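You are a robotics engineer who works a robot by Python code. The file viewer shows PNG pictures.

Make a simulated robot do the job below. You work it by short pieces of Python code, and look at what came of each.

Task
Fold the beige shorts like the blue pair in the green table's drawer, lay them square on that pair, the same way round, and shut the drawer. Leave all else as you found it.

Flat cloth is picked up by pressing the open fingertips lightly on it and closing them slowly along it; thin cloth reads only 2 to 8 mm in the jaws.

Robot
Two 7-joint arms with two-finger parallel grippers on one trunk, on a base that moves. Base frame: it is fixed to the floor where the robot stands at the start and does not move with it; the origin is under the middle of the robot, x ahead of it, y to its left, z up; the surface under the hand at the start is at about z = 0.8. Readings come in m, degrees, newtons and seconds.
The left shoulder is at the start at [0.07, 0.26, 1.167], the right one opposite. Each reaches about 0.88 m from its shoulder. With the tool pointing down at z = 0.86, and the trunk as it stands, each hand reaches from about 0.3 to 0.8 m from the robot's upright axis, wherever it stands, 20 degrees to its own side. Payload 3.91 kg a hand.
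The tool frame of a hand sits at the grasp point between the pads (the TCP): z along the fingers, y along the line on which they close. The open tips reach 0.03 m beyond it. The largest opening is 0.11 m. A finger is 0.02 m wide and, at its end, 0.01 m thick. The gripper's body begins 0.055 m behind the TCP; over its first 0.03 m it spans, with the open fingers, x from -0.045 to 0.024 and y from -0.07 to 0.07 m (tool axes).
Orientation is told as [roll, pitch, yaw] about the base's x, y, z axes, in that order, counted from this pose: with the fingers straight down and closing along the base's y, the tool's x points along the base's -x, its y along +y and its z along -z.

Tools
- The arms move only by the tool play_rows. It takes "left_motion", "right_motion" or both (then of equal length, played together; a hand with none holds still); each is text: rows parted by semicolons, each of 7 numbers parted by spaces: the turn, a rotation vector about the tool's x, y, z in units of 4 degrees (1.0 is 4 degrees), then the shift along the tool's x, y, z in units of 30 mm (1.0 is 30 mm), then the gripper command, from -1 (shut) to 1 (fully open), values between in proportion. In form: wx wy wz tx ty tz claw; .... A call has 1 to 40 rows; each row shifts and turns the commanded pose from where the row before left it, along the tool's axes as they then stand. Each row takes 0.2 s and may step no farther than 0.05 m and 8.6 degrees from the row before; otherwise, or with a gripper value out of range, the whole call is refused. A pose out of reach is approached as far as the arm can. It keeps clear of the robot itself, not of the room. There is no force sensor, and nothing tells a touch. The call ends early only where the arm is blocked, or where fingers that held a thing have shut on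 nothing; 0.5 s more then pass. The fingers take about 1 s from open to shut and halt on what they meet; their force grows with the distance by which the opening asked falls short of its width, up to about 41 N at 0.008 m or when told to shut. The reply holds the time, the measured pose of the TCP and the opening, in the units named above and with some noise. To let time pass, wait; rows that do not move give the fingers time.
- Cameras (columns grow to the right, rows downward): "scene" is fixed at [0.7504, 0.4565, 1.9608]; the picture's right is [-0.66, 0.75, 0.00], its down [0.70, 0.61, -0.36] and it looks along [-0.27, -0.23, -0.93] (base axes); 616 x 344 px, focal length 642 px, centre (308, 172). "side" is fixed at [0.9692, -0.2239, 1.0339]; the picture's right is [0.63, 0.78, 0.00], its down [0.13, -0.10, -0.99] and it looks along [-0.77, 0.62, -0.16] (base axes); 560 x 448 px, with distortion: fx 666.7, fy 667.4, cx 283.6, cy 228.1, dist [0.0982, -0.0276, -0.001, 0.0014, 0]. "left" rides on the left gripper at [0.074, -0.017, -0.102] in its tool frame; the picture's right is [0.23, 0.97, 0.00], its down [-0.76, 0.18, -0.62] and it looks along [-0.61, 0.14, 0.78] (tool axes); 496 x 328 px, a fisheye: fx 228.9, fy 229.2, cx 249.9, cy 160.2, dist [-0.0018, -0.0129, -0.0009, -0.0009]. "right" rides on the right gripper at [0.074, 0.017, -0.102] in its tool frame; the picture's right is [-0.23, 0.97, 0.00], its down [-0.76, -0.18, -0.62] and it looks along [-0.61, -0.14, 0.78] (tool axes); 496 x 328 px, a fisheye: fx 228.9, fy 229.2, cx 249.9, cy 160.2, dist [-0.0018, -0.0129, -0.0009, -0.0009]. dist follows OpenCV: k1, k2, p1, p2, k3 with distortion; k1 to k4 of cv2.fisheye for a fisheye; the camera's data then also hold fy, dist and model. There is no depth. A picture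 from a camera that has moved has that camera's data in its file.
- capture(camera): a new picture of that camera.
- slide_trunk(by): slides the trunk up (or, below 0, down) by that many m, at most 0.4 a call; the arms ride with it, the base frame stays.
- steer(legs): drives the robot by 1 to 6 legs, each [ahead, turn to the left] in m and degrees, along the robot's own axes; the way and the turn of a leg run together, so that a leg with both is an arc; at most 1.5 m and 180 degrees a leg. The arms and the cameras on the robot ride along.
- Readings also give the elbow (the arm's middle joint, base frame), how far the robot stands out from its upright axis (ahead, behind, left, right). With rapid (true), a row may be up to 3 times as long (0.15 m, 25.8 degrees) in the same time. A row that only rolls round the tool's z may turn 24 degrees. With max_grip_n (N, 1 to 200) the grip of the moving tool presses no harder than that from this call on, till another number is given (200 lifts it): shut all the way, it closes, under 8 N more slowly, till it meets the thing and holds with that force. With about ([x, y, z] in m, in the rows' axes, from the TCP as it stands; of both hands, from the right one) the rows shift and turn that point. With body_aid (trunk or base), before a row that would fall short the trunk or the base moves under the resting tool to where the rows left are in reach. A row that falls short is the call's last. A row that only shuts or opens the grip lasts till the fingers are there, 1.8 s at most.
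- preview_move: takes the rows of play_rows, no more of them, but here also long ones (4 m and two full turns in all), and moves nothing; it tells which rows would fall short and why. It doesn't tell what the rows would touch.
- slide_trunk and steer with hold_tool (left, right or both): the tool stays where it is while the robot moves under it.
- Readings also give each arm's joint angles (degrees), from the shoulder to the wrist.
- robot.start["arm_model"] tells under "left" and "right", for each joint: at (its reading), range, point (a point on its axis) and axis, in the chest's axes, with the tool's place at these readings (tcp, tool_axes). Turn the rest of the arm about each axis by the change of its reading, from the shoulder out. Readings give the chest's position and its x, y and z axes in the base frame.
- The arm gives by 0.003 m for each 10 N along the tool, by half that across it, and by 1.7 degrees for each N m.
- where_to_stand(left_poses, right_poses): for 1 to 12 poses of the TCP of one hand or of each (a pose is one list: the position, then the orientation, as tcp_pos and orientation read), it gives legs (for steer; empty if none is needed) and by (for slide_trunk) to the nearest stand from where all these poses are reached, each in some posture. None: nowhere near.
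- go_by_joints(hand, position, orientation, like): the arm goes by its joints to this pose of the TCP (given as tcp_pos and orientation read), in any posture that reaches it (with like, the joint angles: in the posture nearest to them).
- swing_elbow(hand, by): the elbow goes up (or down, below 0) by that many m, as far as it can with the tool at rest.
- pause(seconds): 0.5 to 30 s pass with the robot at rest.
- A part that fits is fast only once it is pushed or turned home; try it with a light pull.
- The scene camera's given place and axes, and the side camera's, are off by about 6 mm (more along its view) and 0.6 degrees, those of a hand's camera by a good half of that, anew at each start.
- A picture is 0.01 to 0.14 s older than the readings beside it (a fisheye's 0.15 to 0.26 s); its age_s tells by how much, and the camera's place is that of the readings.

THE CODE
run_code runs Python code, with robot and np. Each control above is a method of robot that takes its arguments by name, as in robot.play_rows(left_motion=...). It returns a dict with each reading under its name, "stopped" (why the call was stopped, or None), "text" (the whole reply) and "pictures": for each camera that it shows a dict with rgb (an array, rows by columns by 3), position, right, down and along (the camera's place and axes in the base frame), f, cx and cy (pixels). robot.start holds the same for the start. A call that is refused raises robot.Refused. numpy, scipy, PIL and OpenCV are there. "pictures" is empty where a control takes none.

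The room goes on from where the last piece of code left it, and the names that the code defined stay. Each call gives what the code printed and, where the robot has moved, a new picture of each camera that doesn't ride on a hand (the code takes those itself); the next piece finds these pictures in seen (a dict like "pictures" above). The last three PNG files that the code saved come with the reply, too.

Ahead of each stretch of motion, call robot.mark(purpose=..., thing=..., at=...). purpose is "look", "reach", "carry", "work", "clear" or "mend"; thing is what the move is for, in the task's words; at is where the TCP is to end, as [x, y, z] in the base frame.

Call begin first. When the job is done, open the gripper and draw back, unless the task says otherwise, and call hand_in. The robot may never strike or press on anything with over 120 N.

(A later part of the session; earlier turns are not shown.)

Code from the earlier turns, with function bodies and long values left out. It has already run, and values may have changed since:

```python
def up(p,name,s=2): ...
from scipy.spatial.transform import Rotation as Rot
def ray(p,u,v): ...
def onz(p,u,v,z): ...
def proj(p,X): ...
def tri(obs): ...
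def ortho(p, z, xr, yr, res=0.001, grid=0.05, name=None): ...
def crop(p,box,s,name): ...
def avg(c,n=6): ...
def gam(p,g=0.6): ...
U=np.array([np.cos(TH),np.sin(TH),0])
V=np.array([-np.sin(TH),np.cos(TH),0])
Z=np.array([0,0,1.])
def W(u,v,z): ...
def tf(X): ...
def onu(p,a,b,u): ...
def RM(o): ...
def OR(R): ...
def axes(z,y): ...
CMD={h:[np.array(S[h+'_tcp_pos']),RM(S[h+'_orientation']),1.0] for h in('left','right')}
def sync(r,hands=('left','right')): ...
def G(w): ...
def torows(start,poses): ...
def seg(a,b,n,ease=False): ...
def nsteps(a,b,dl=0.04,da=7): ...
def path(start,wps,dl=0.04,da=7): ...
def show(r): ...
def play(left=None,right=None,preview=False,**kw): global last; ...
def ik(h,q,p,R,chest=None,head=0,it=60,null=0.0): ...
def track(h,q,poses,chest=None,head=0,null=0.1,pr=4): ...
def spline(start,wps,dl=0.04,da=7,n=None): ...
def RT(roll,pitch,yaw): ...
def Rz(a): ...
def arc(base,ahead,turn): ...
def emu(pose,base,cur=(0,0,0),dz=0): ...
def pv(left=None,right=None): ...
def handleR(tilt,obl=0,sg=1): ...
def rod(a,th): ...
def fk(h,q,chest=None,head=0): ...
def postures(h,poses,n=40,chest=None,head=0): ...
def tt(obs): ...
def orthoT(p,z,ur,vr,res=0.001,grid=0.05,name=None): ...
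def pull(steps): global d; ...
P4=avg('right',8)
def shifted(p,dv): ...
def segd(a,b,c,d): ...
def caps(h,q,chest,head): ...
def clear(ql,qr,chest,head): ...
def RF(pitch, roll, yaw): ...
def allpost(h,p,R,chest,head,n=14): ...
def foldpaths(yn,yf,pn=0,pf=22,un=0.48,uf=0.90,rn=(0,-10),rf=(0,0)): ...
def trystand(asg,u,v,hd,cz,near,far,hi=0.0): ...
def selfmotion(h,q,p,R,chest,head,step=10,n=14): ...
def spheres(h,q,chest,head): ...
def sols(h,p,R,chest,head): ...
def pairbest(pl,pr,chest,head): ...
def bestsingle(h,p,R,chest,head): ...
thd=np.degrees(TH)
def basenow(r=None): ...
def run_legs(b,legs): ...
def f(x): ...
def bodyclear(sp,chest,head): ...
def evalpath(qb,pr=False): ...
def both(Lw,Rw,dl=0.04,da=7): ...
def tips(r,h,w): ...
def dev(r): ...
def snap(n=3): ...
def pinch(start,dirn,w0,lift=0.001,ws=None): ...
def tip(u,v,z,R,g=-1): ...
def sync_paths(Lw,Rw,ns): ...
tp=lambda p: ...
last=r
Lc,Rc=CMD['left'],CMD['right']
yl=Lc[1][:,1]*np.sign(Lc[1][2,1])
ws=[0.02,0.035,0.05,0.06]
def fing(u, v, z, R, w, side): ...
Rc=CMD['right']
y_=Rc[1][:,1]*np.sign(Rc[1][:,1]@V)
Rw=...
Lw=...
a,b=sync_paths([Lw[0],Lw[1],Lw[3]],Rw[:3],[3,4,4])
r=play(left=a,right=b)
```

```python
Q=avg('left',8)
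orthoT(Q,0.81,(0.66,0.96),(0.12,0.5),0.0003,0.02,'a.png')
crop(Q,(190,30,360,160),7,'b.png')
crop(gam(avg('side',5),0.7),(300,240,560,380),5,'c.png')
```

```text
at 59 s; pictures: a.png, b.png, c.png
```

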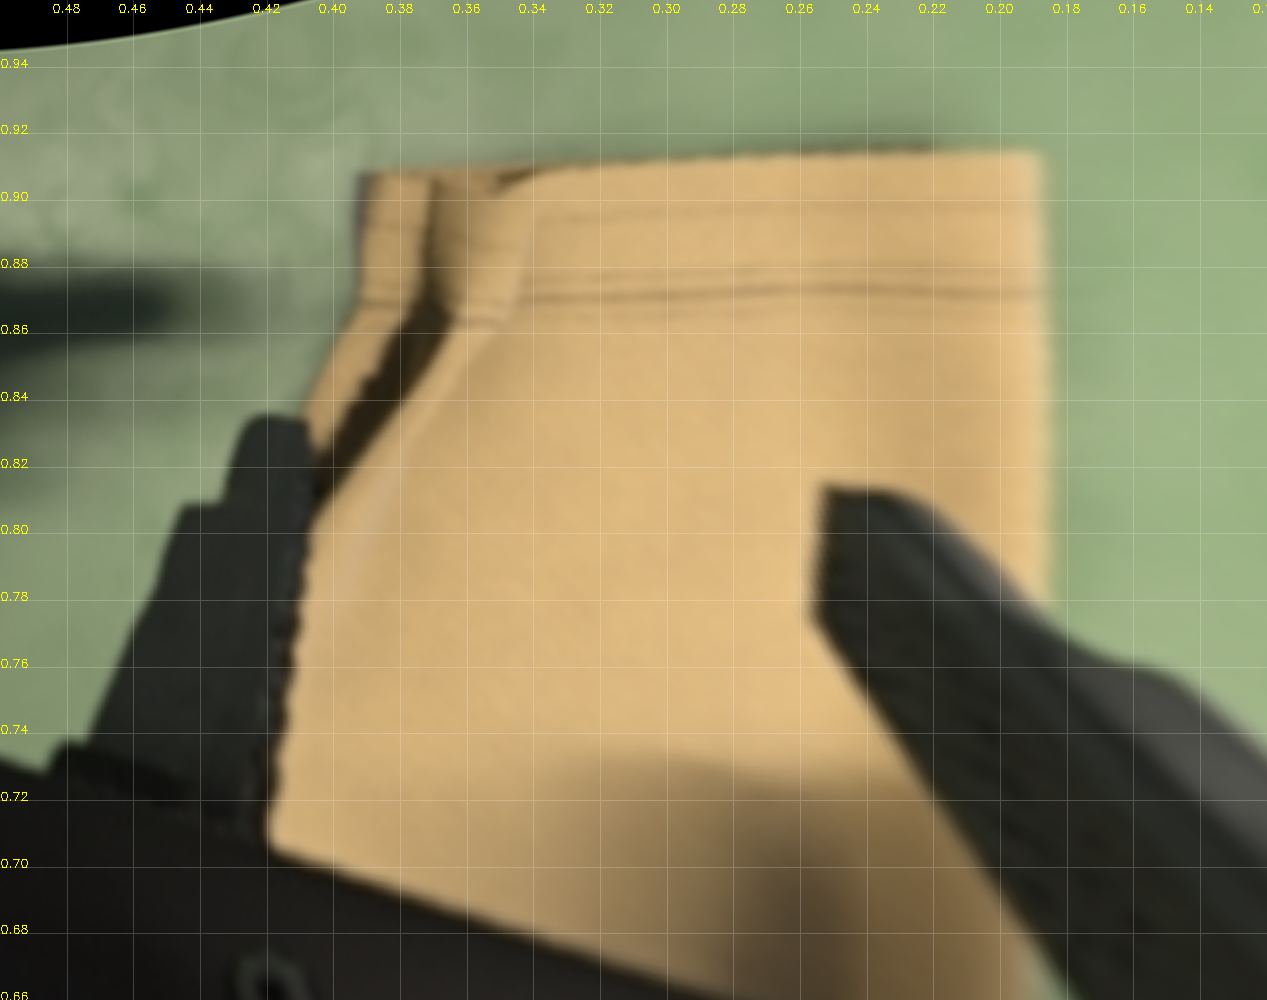

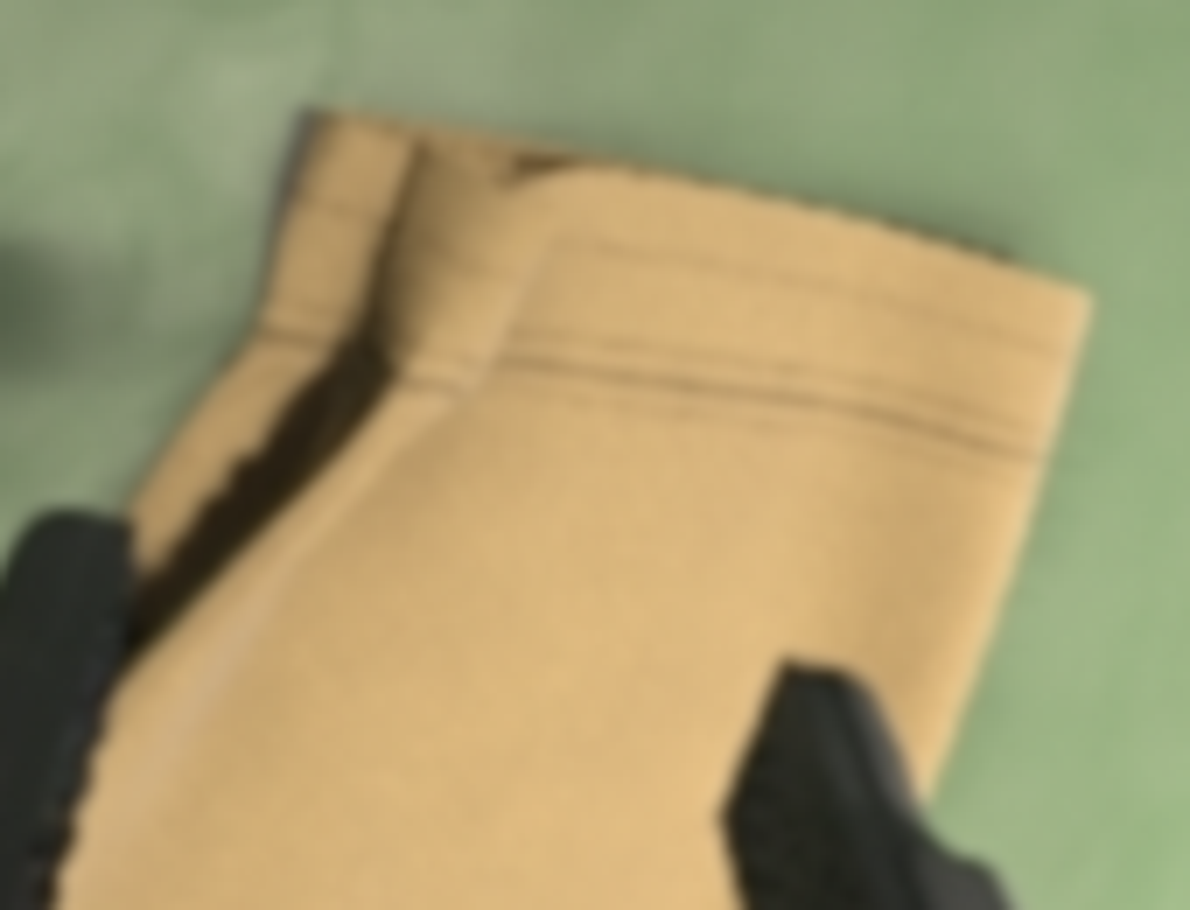

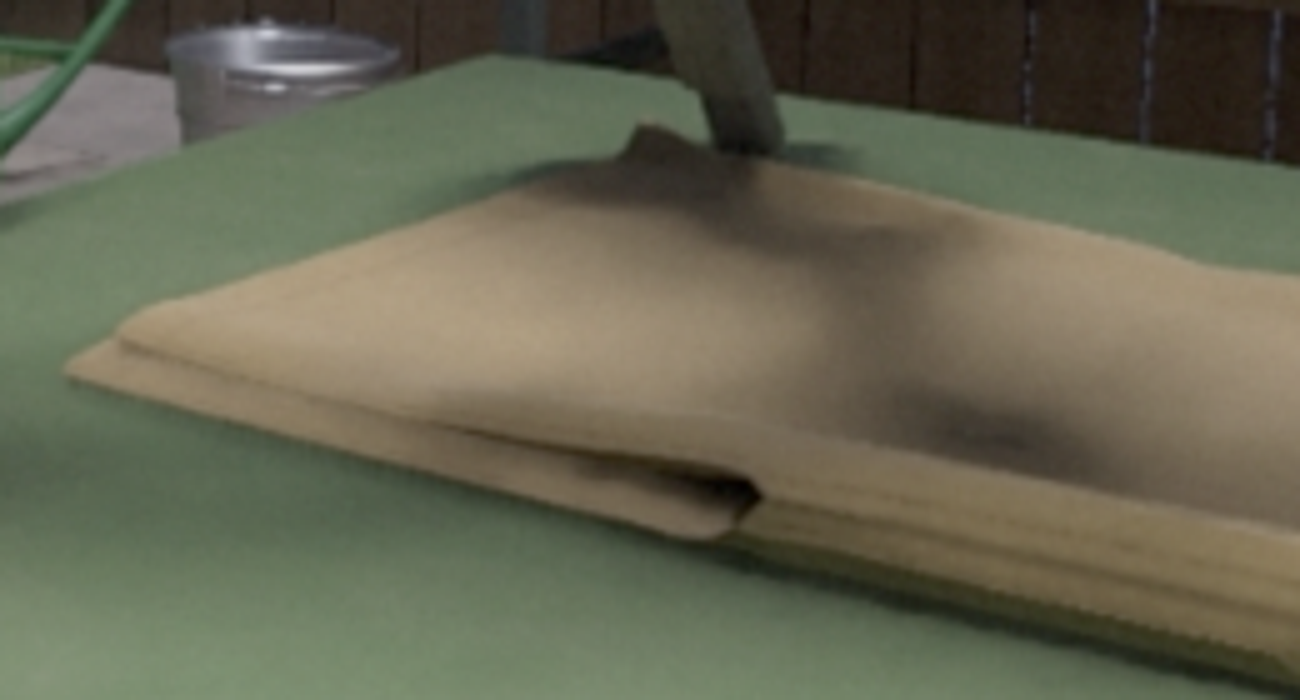

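```python
BZ=0.672
cb=lambda x,y:tf(onz(P4,140+x/6-.5,y/6-.5,BZ))
BL={k:cb(*v) for k,v in dict(fold_mid=(133,388),fold_out=(435,1047),waist_mid=(1005,105),waist_out=(1098,688),hem_top=(945,955),hem_low=(918,992)).items()}
for k,v in BL.items(): print(k,v)
print('side edge angle',np.degrees(np.arctan2(*(BL['fold_mid']-BL['waist_mid'])[[1,0]])),'fold edge angle',np.degrees(np.arctan2(-(BL['fold_out']-BL['fold_mid'])[0],(BL['fold_out']-BL['fold_mid'])[1])))
for su in(0.25,0.28):
  for sl in(0,8,14):
    c=W(su,0.283,1.167)
    print(su,sl,pairbest(tip(0.895,0.365,0.802,RF(-4,-sl,270)),tip(0.895,0.215,0.802,RF(-4,sl,90)),c,thd)[1:])
    print('    brush',pairbest(tip(0.895,0.40,0.812,RF(-4,-sl,270)),tip(0.895,0.215,0.802,RF(-4,sl,90)),c,thd)[3:],pairbest(tip(0.895,0.32,0.812,RF(-4,-sl,270)),tip(0.895,0.215,0.802,RF(-4,sl,90)),c,thd)[3:])
for su in(0.05,0.08,0.11):
    c=W(su,0.283,1.167)
    for pi in(20,0,-25):
        print('end',su,pi,pairbest(tip(0.405,0.365,0.82,RF(pi,-8,270)),tip(0.405,0.215,0.82,RF(pi,8,90)),c,thd)[1:])
```

```text
fold_mid [ 0.2569 -0.574   0.672 ]
fold_out [ 0.248  -0.3047  0.672 ]
waist_mid [-0.0061 -0.5937  0.672 ]
waist_out [-0.0122 -0.4041  0.672 ]
hem_top [ 0.051  -0.3048  0.672 ]
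hem_low [ 0.0629 -0.2896  0.672 ]
side edge angle 4.283737388016651 fold edge angle 1.8928589217848477
0.25 0 (array([  97.,  -10., -146.,   49.,  -46.,   44.,   71.]), array([  96.,  -12., -144.,   45.,  -50.,   44.,   68.]), np.float64(0.002), 1)
    brush (np.float64(0.029), 6) (np.float64(-0.053), 3)
0.25 8 (array([  94.,   -2., -129.,   49.,  -55.,   36.,   60.]), array([  94.,   -4., -131.,   48.,  -54.,   37.,   61.]), np.float64(0.074), 16)
    brush (np.float64(0.107), 19) (np.float64(0.033), 8)
0.25 14 (array([  90.,    3., -115.,   47.,  -62.,   29.,   50.]), array([  90.,    1., -116.,   45.,  -62.,   30.,   50.]), np.float64(0.098), 22)
    brush (np.float64(0.133), 22) (np.float64(0.054), 13)
0.28 0 (array([  89.,   -2., -109.,   48.,  -77.,   15.,   51.]), array([  99.,   -7., -138.,   59.,  -50.,   35.,   73.]), np.float64(0.018), 7)
    brush (np.float64(0.045), 9) (np.float64(-0.023), 1)
0.28 8 (array([  91.,    5., -114.,   58.,  -66.,   21.,   57.]), array([  91.,    2., -114.,   57.,  -66.,   22.,   58.]), np.float64(0.078), 18)
    brush (np.float64(0.113), 23) (np.float64(0.033), 10)
0.28 14 (array([  90.,    9., -110.,   61.,  -62.,   21.,   56.]), array([  90.,    7., -110.,   60.,  -62.,   21.,   57.]), np.float64(0.098), 22)
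    brush (np.float64(0.133), 27) (np.float64(0.054), 13)
end 0.05 20 (array([ 116.,  -18., -144.,  142.,  -38.,  -42.,  141.]), array([  97.,   -5., -118.,  142.,  -79.,  -36.,  148.]), np.float64(0.039), 2)
end 0.05 0 (array([  96.,   14., -112.,  131.,  -63.,  -12.,  113.]), array([  96.,   12., -112.,  130.,  -63.,  -11.,  114.]), np.float64(0.078), 13)
end 0.05 -25 (array([  91.,   17., -109.,  111.,  -64.,   20.,   92.]), array([  91.,   15., -108.,  109.,  -64.,   20.,   93.]), np.float64(0.075), 20)
end 0.08 20 (None, None, 0, 0)
end 0.08 0 (array([ 113.,   -0., -137.,  136.,  -33.,  -17.,  119.]), array([  90.,   11., -104.,  135.,  -73.,  -14.,  122.]), np.float64(0.078), 8)
end 0.08 -25 (array([  91.,   18., -108.,  117.,  -63.,   16.,   97.]), array([  90.,   16., -108.,  116.,  -63.,   16.,   98.]), np.float64(0.075), 21)
end 0.11 20 (None, None, 0, 0)
end 0.11 0 (array([ 113.,   -4., -137.,  141.,  -32.,  -22.,  124.]), array([  91.,    7., -106.,  140.,  -73.,  -17.,  130.]), np.float64(0.078), 3)
end 0.11 -25 (array([  90.,   18., -108.,  123.,  -61.,   13.,  103.]), array([  90.,   15., -107.,  122.,  -62.,   13.,  104.]), np.float64(0.075), 21)
at 59 s; pictures: none, as the robot has not moved
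```

```python
b0=(last['chest position'][0],last['chest position'][1],25.1)
b1=arc(b0,0.035,-13.0);print(tf([b1[0],b1[1],0]),b1[2]-thd)
RL2=RF(-3,-10,270);RR2=RF(-3,10,90)
def tocur(p): return emu(p,b1,b0)
Lt=tocur(tip(0.888,0.33,0.865,RL2,G(0.02)));Rt=tocur(tip(0.893,0.205,0.865,RR2,G(0.056)))
print(tf(Lt[0]),tf(Rt[0]))
Rw=[(W(0.49,0.495,0.905),RF(0,32,172),G(0.06)),(W(0.66,0.385,0.935),RF(-2,20,135),G(0.058)),Rt]
c_=CMD['left'];Lw=[seg(c_,Lt,10)[1],seg(c_,Lt,10)[6],Lt]
a,b=sync_paths(Lw,Rw,[3,7,7]);print(pv(left=a,right=b))
def maxstep(h,ps):
    K=[CMD[h]]+ps;return max(np.linalg.norm(y[0]-x[0]) for x,y in zip(K,K[1:])),max(np.degrees(Rot.from_matrix(x[1].T@y[1]).magnitude()) for x,y in zip(K,K[1:]))
print(maxstep('left',a),maxstep('right',b))
```

```text
[0.2687 0.2808 0.    ] 0.06324277842221804
[0.8267 0.4695 0.8945] [0.8621 0.3387 0.8945]
every row is in reach
(np.float64(0.006438717845088161), np.float64(7.8136616345619725)) (np.float64(0.03553895363094671), np.float64(6.189023284816685))
at 59 s; pictures: scene, side
```

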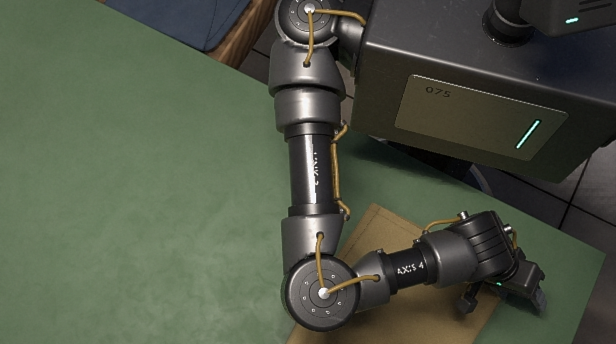

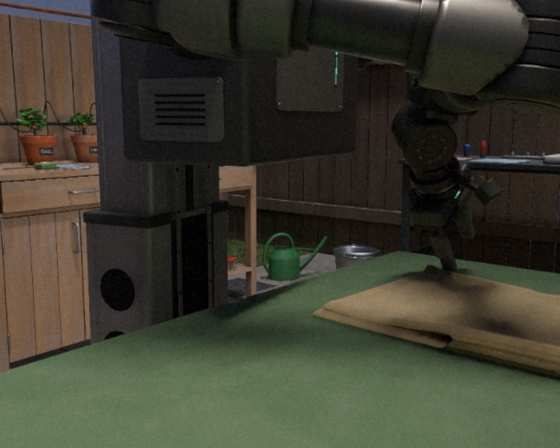

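```python
robot.mark(purpose='reach',thing="the beige shorts' waistband",at=[float(x) for x in W(0.893,0.205,0.895)])
r=play(left=a,right=b)
if not r['stopped']:
    r=robot.steer(legs=[[0.035,-13.0]]);show(r);last=r;sync(r)
    print(tf([*r['robot x, y, heading'][:2],0]),r['robot x, y, heading'][2]-thd)
P15={c:avg(c,5) for c in('left','right','scene','side')}
up(P15['left'],'left.png');up(P15['right'],'right.png')
orthoT(P15['scene'],0.808,(0.33,0.85),(0.1,0.62),0.0005,0.02,'a.png');
```

```text
t 64.4 stopped None
left tbl [0.8268 0.4698 0.894 ] [-3.0, -10.0, -65.0] open 0.0216 q [95.9, 2.9, -108.2, 58.5, -70.5, 22.3, 58.1] elb [0.6149 0.6204 1.196 ]
right tbl [0.8612 0.339  0.8948] [3.0, -9.9, 115.1] open 0.0571 q [95.4, 5.9, -106.6, 59.0, -72.3, 21.1, 55.2] elb [0.7311 0.1151 1.194 ]
base [0.1732, 0.3187, 25.1] chest [0.1713, 0.3193, 1.1664]
t 66.0 stopped None
left tbl [0.8898 0.3381 0.8939] [-3.0, -9.9, -77.7] open 0.0216 q [95.9, 2.9, -108.2, 58.6, -70.6, 22.2, 58.2] elb [0.716  0.5334 1.196 ]
right tbl [0.8959 0.203  0.894 ] [3.0, -10.0, 102.4] open 0.0571 q [95.4, 5.8, -106.8, 58.6, -72.3, 21.2, 55.0] elb [0.7188 0.0144 1.193 ]
base [0.2039, 0.3309, 12.7] chest [0.2053, 0.3301, 1.1664]
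[0.2684 0.2811 0.    ] 0.6632427784222159
at 66 s; pictures: scene, side, left.png, right.png, a.png
```

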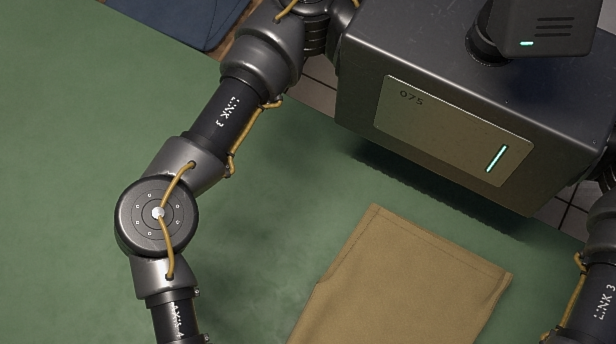

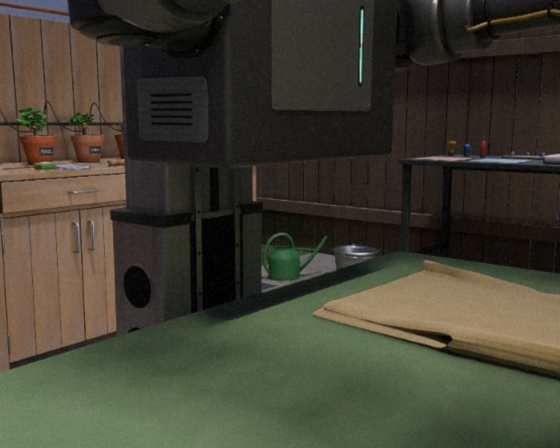

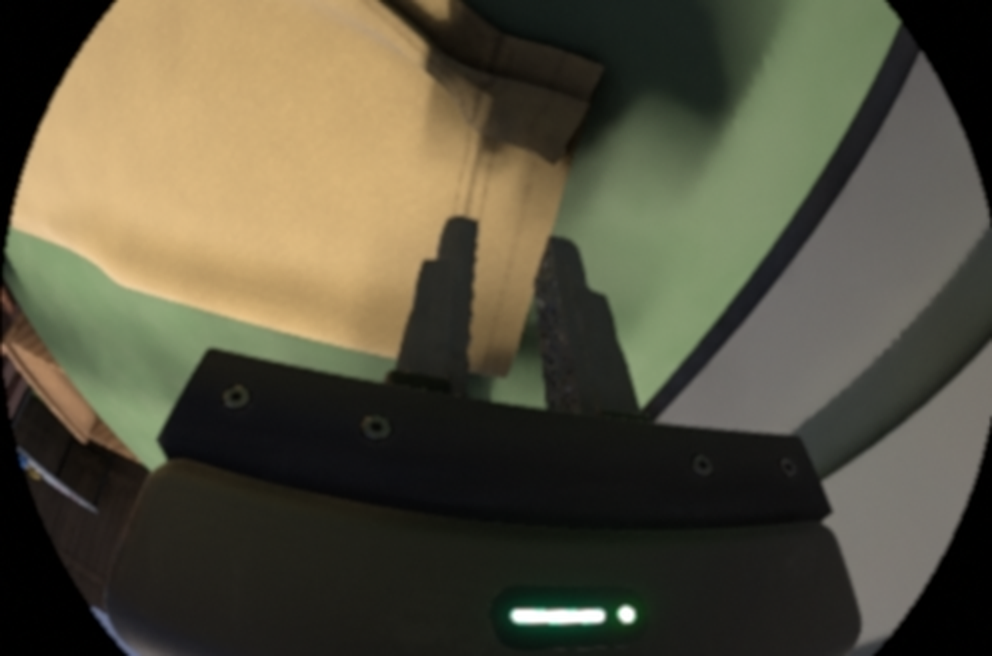

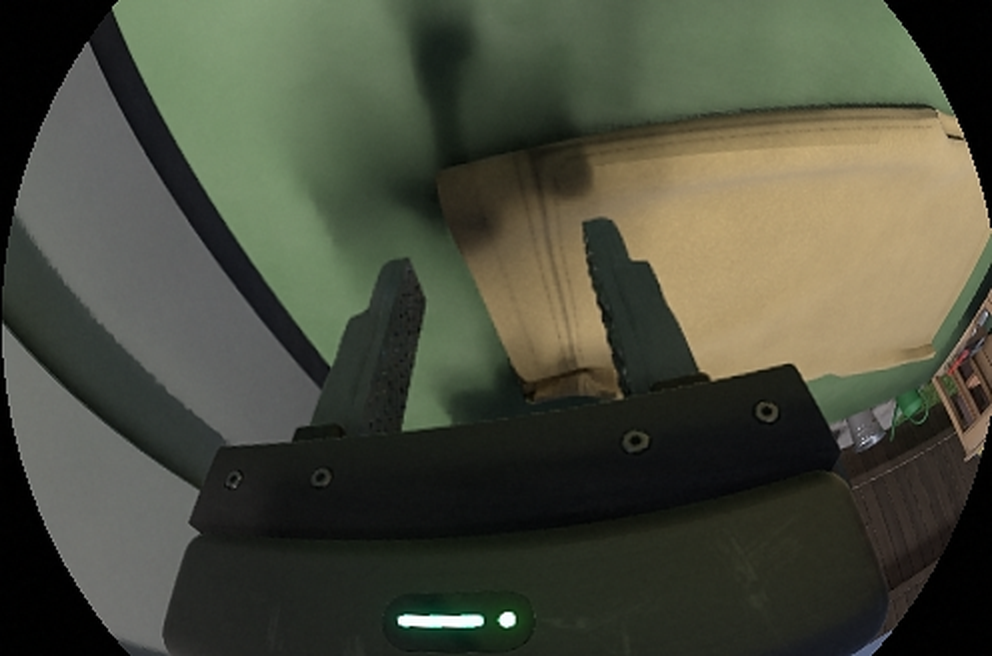

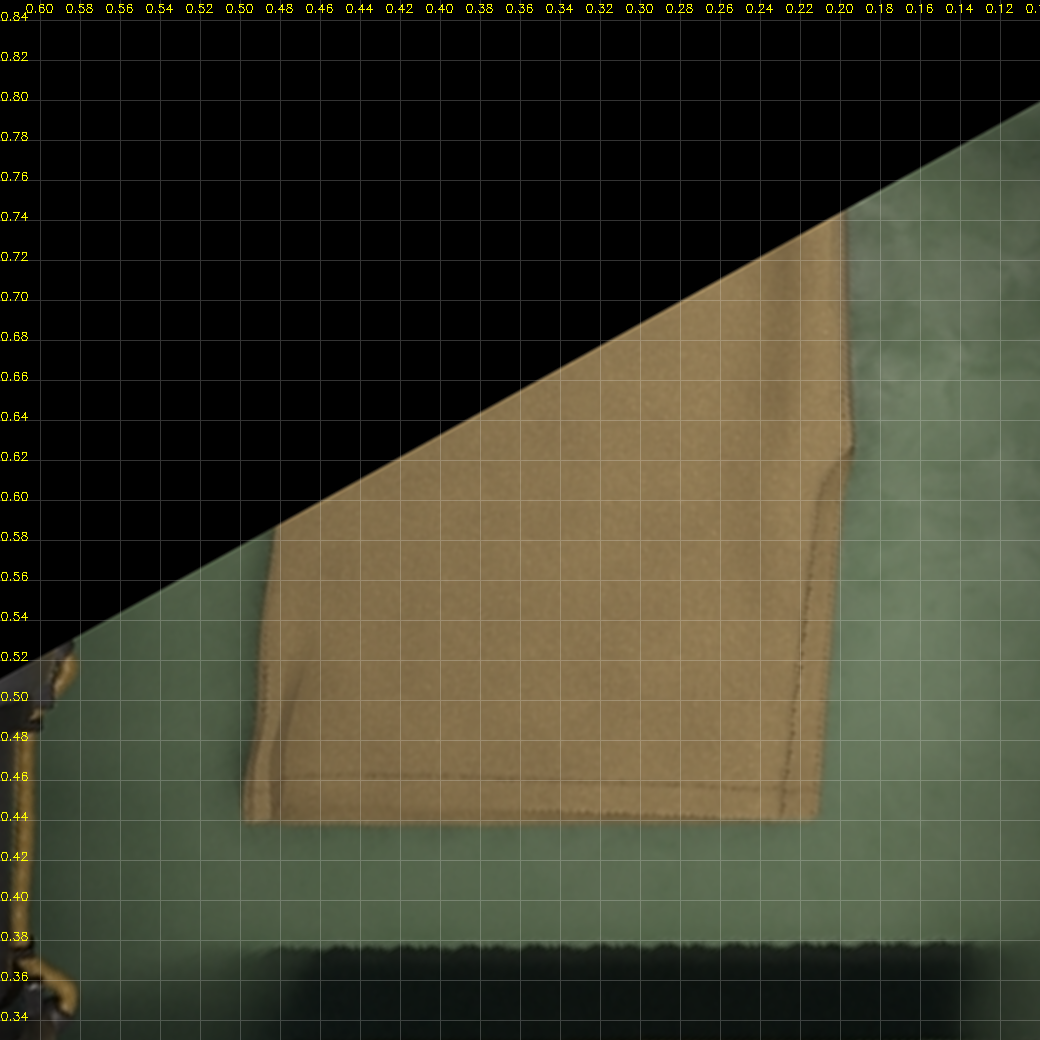

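```python
orthoT(gam(P15['left'],0.6),0.81,(0.76,0.96),(0.14,0.44),0.0003,0.02,'a.png')
orthoT(gam(P15['right'],0.7),0.81,(0.76,0.96),(0.14,0.44),0.0003,0.02,'b.png')
tt([(P15['right'],219.5,87),(Q,345.5,72),(P15['left'],253,186)])
tt([(P15['left'],301.5,33.5),(Q,235,46)])
crop(gam(P15['right'],0.6),(230,150,330,210),10,'c.png')
```

```text
[0.9147 0.2002 0.8165] [0.0016, 0.0021, 0.003]
[0.9082 0.3905 0.8144] [0.0011, 0.0011]
at 66 s; pictures: a.png, b.png, c.png
```

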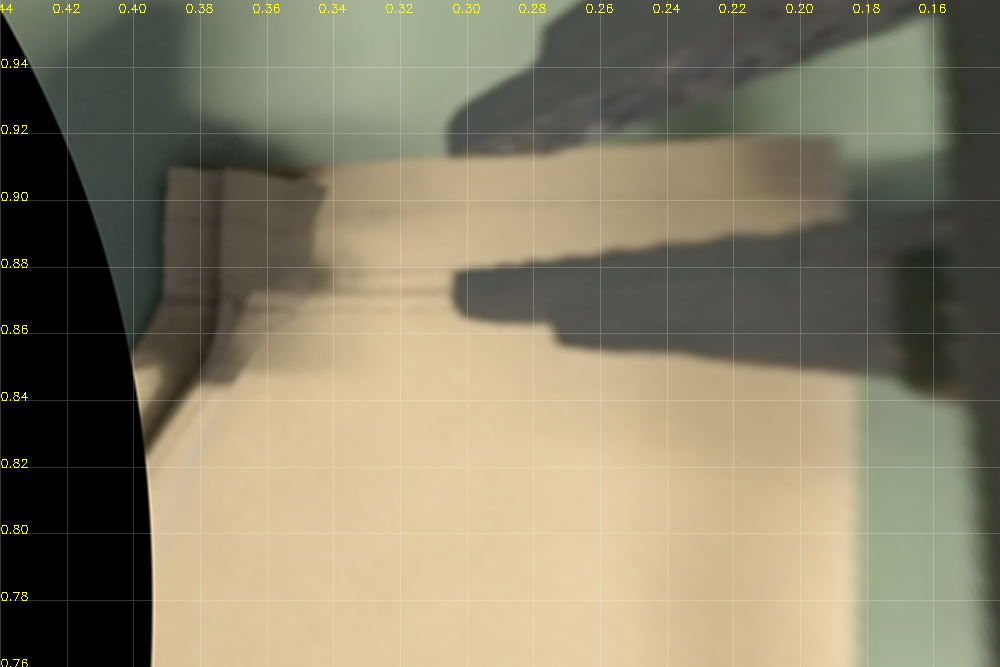

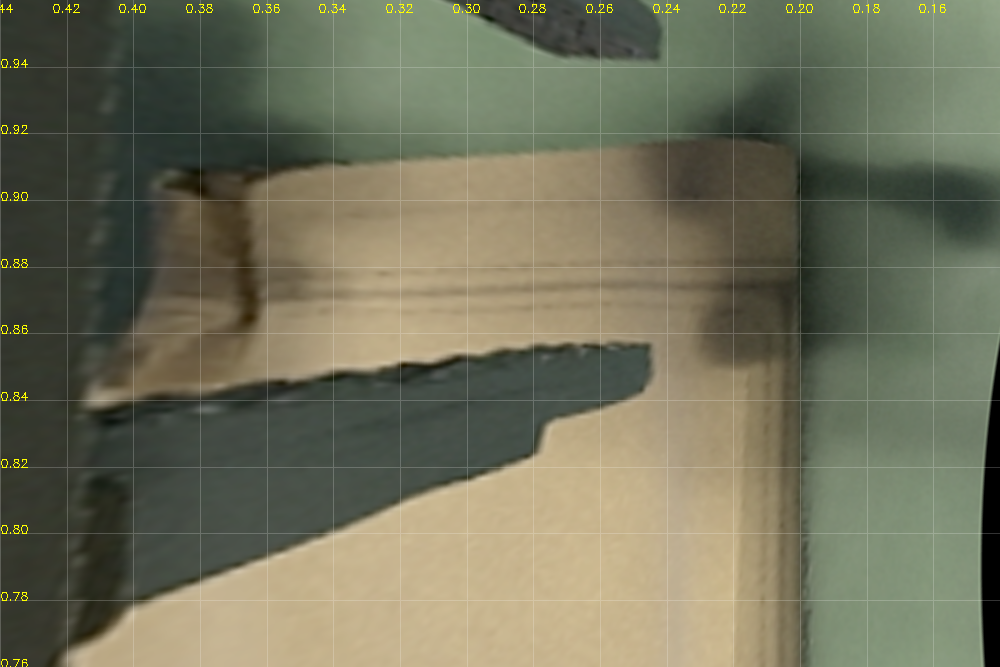

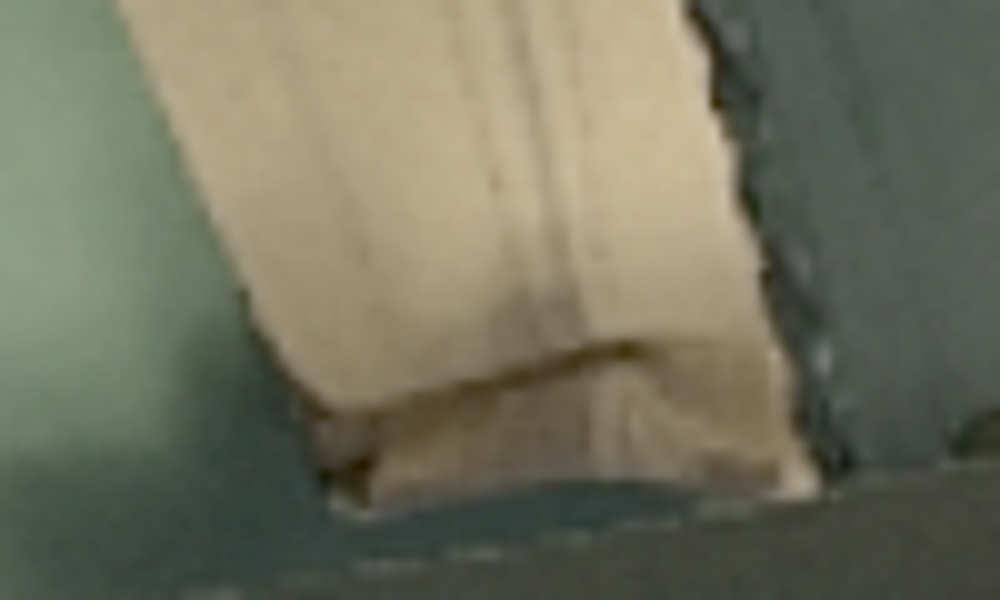

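```python
W2=0.056
Rw=[tip(0.899,0.226,0.825,RR2,G(W2)),tip(0.899,0.228,0.8015,RR2,G(W2))]+[tip(0.899,0.228,0.8015,RR2,G(W2))]*3
RLb=RF(-2,-12,270)
Lw=[tip(0.886,0.331,0.835,RLb,G(0.016)),tip(0.886,0.333,0.8135,RLb,G(0.016)),tip(0.886,0.37,0.8135,RLb,G(0.016)),tip(0.886,0.408,0.8135,RLb,G(0.016)),tip(0.89,0.40,0.845,RL2,G(0.045))]
a,b=sync_paths(Lw,Rw,[3,4,3,3,3]);print(pv(left=a,right=b))
robot.mark(purpose='work',thing="the beige shorts (hold the waistband, smooth its curled corner)",at=[float(x) for x in a[-1][0]])
r=play(left=a,right=b);dev(r)
P16=snap()
```

```text
every row is in reach
t 69.6 stopped None
left tbl [0.8907 0.4062 0.8755] [-2.9, -10.0, -78.0] open 0.0448 q [94.1, 11.7, -107.5, 63.6, -70.3, 19.2, 53.7] elb [0.714  0.5911 1.184 ]
right tbl [0.9006 0.2233 0.834 ] [3.4, -9.9, 101.8] open 0.0571 q [89.2, 0.4, -109.9, 48.9, -68.3, 21.1, 52.3] elb [0.7193 0.0501 1.151 ]
base [0.204, 0.3309, 12.7] chest [0.2042, 0.3308, 1.1664]
left meas-cmd [-0.0009  0.001   0.001 ]
right meas-cmd [-0.      0.0005  0.003 ]
at 70 s; pictures: scene, side, left.png, right.png, side.png
```

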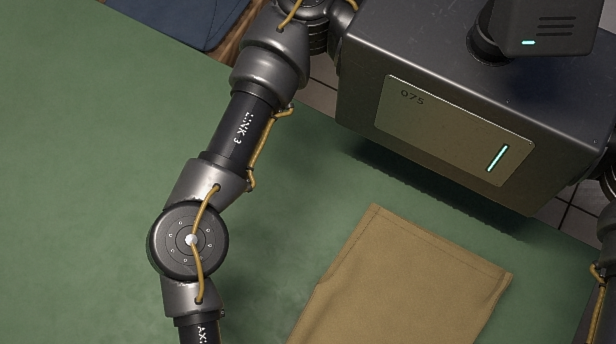

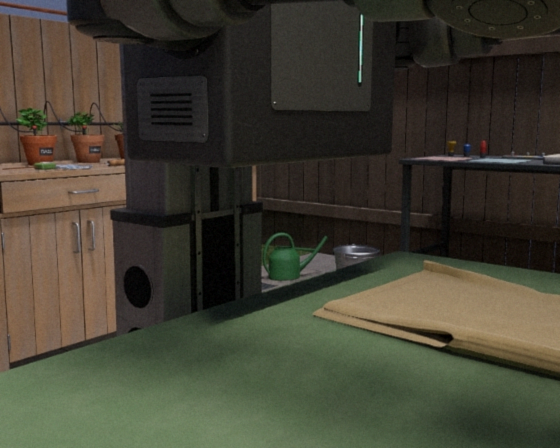

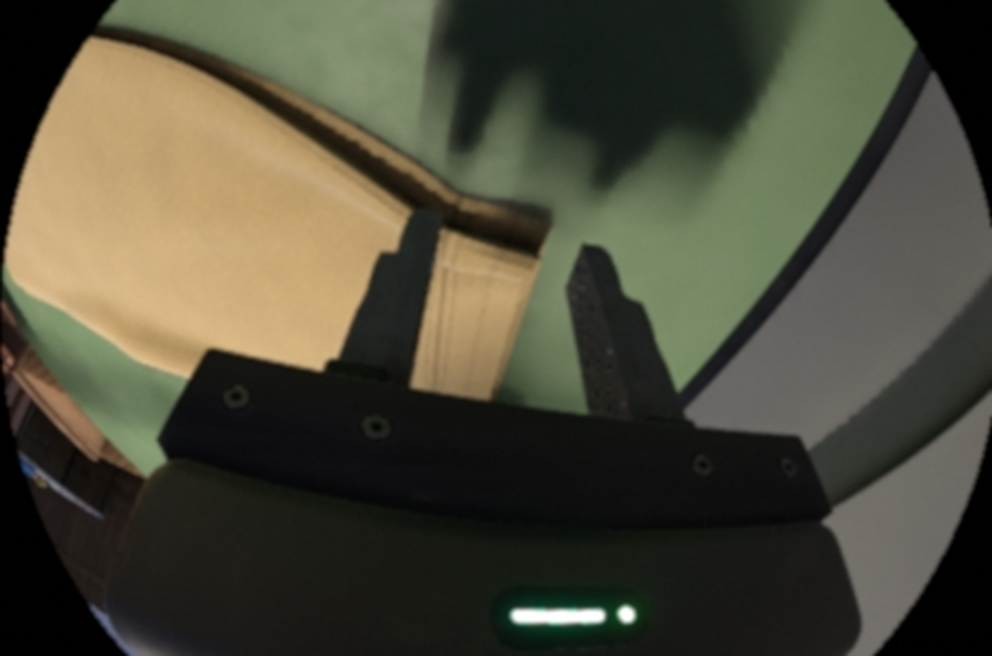

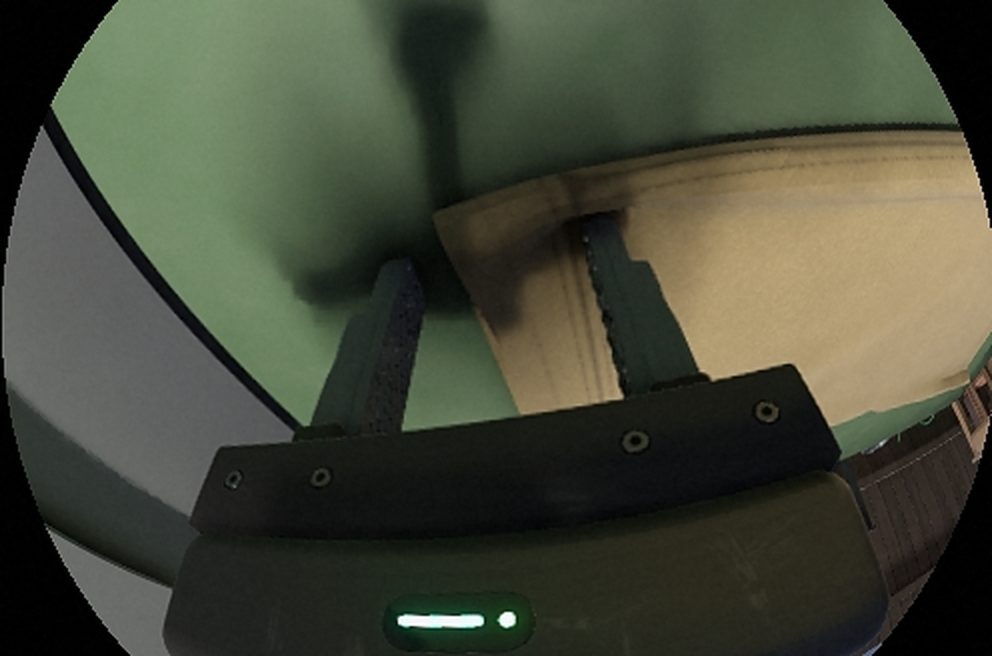

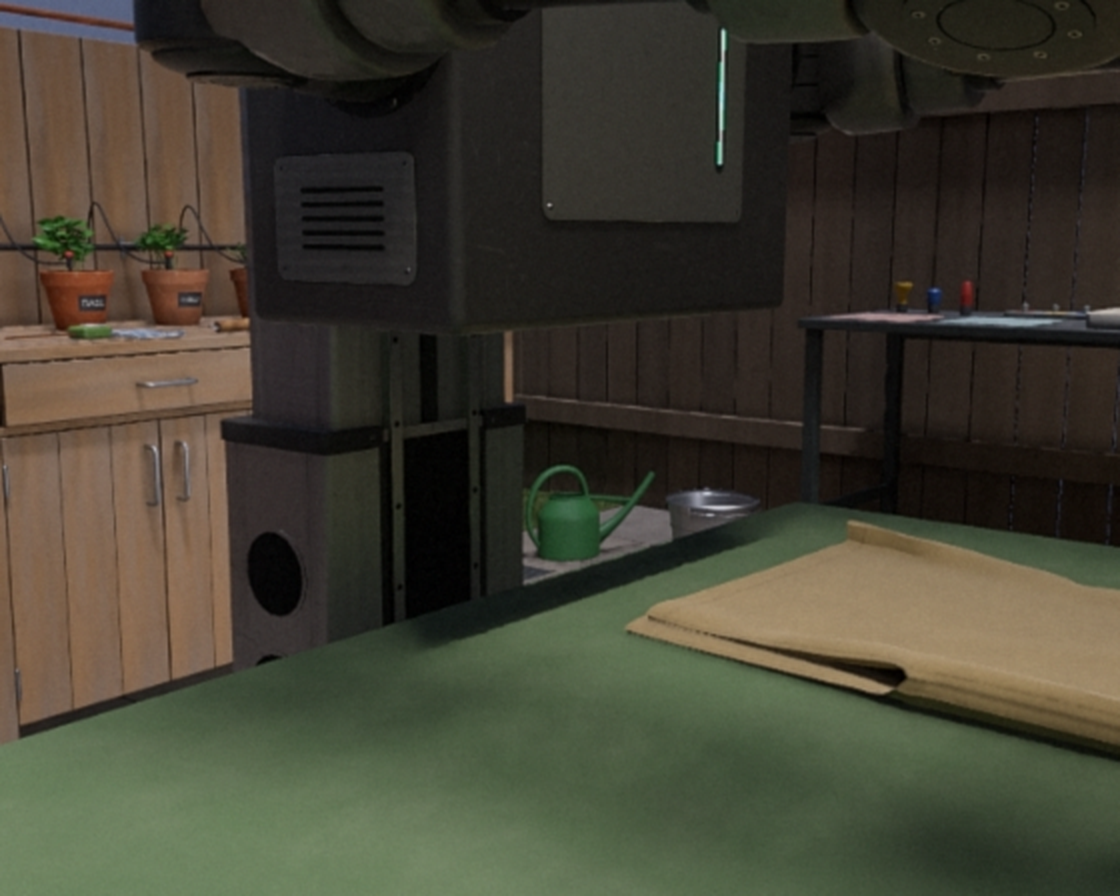

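```python
orthoT(gam(P16['left'],0.6),0.81,(0.76,0.96),(0.24,0.48),0.0003,0.02,'a.png')
Lw=[tip(0.892,0.366,0.845,RL2,G(W2)),tip(0.892,0.356,0.822,RL2,G(W2)),tip(0.892,0.355,0.8015,RL2,G(W2))]
a,_=sync_paths(Lw,None,[2,2,3])
robot.mark(purpose='reach',thing="the beige shorts' waistband",at=[float(x) for x in a[-1][0]])
r=play(left=a);dev(r)
Q=avg('left',3);up(Q,'left.png')
```

```text
t 71.3 stopped None
left tbl [0.8926 0.3611 0.834 ] [-2.9, -10.0, -77.9] open 0.0557 q [90.0, 4.3, -110.4, 56.0, -66.3, 19.5, 54.6] elb [0.7171 0.5434 1.157 ]
right tbl [0.9004 0.2232 0.8341] [3.3, -9.9, 101.8] open 0.0571 q [89.1, 0.3, -110.0, 48.8, -68.2, 21.1, 52.3] elb [0.7193 0.0501 1.151 ]
base [0.204, 0.3309, 12.7] chest [0.204, 0.3307, 1.1676]
left meas-cmd [-0.001   0.0009  0.003 ]
right meas-cmd [-0.0002  0.0004  0.0031]
at 71 s; pictures: scene, side, a.png, left.png
```

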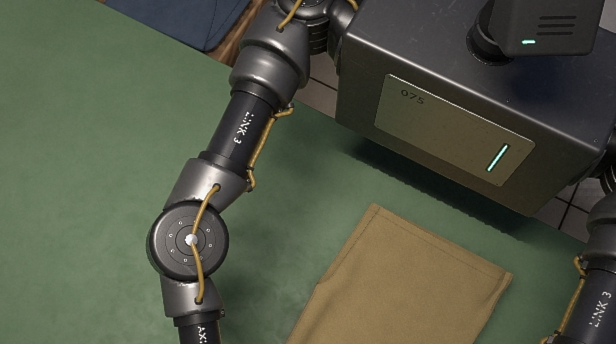

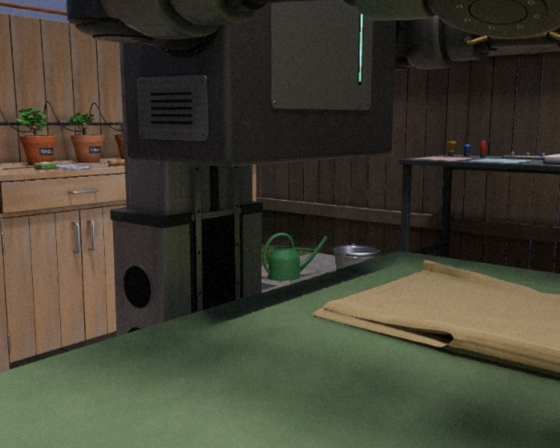

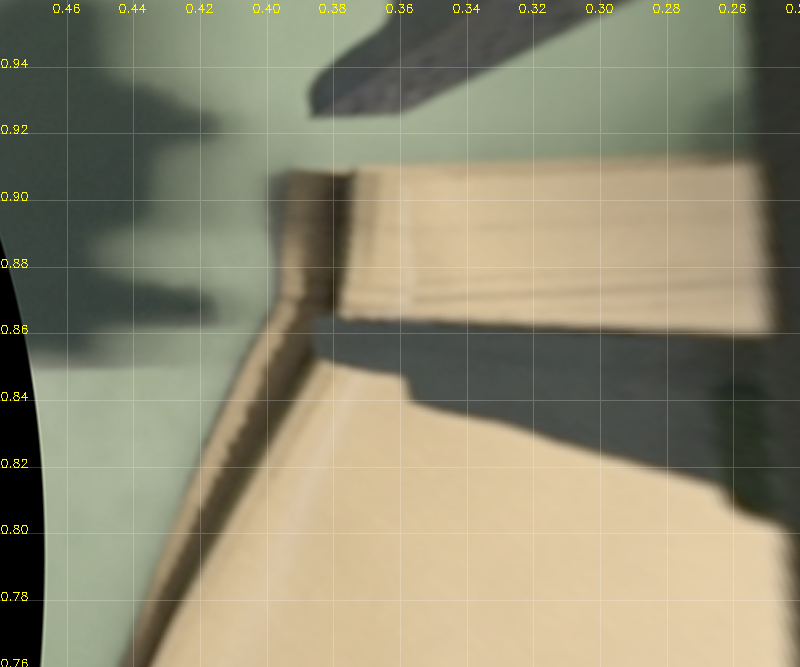

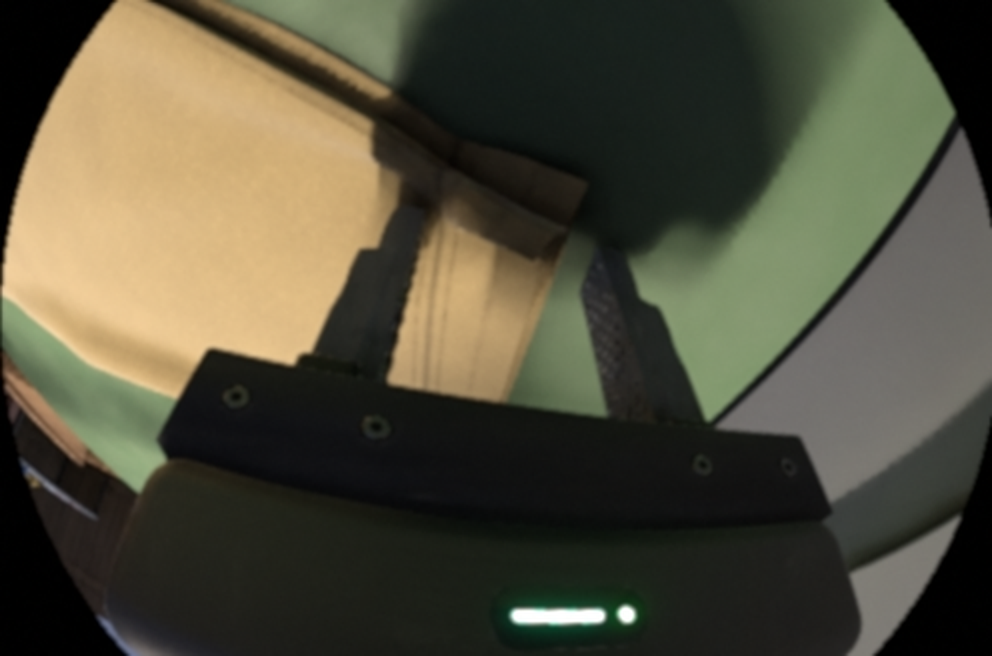

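```python
def pinch(start,dirn,w0,wf=0.006,lift=0.001,ws=None):
    ws=ws if ws is not None else list(np.linspace(w0,max(0.015,wf+0.006),8)[1:])
    out=[(start[0]+dirn*(w0-w)/2+lift*Z,start[1],G(w)) for w in ws]
    e=start[0]+dirn*(w0-wf)/2+lift*Z
    return out+[(e,start[1],-1),(e,start[1],-1)]
robot.mark(purpose='work',thing="the beige shorts (pinch the waistband)",at=[float(x) for x in CMD['left'][0]-0.023*U])
r=play(left=pinch(CMD['left'],-U,W2,0.01,0.0),right=pinch(CMD['right'],-U,W2,0.01,0.0));dev(r)
P17=snap()
```

```text
t 73.2 stopped None
left tbl [0.8705 0.3595 0.8359] [-2.6, -10.2, -78.2] open 0.0081 q [89.9, 7.9, -107.4, 65.4, -66.6, 14.7, 59.1] elb [0.7168 0.566  1.158 ]
right tbl [0.8779 0.2245 0.8354] [2.8, -10.2, 102.0] open 0.0087 q [88.9, 4.8, -105.9, 60.2, -68.3, 14.8, 57.8] elb [0.7201 0.0203 1.152 ]
base [0.204, 0.3309, 12.7] chest [0.2037, 0.3306, 1.1676]
left meas-cmd [-0.0001 -0.0007  0.0049]
right meas-cmd [0.0003 0.0017 0.0044]
at 73 s; pictures: scene, side, left.png, right.png, side.png
```

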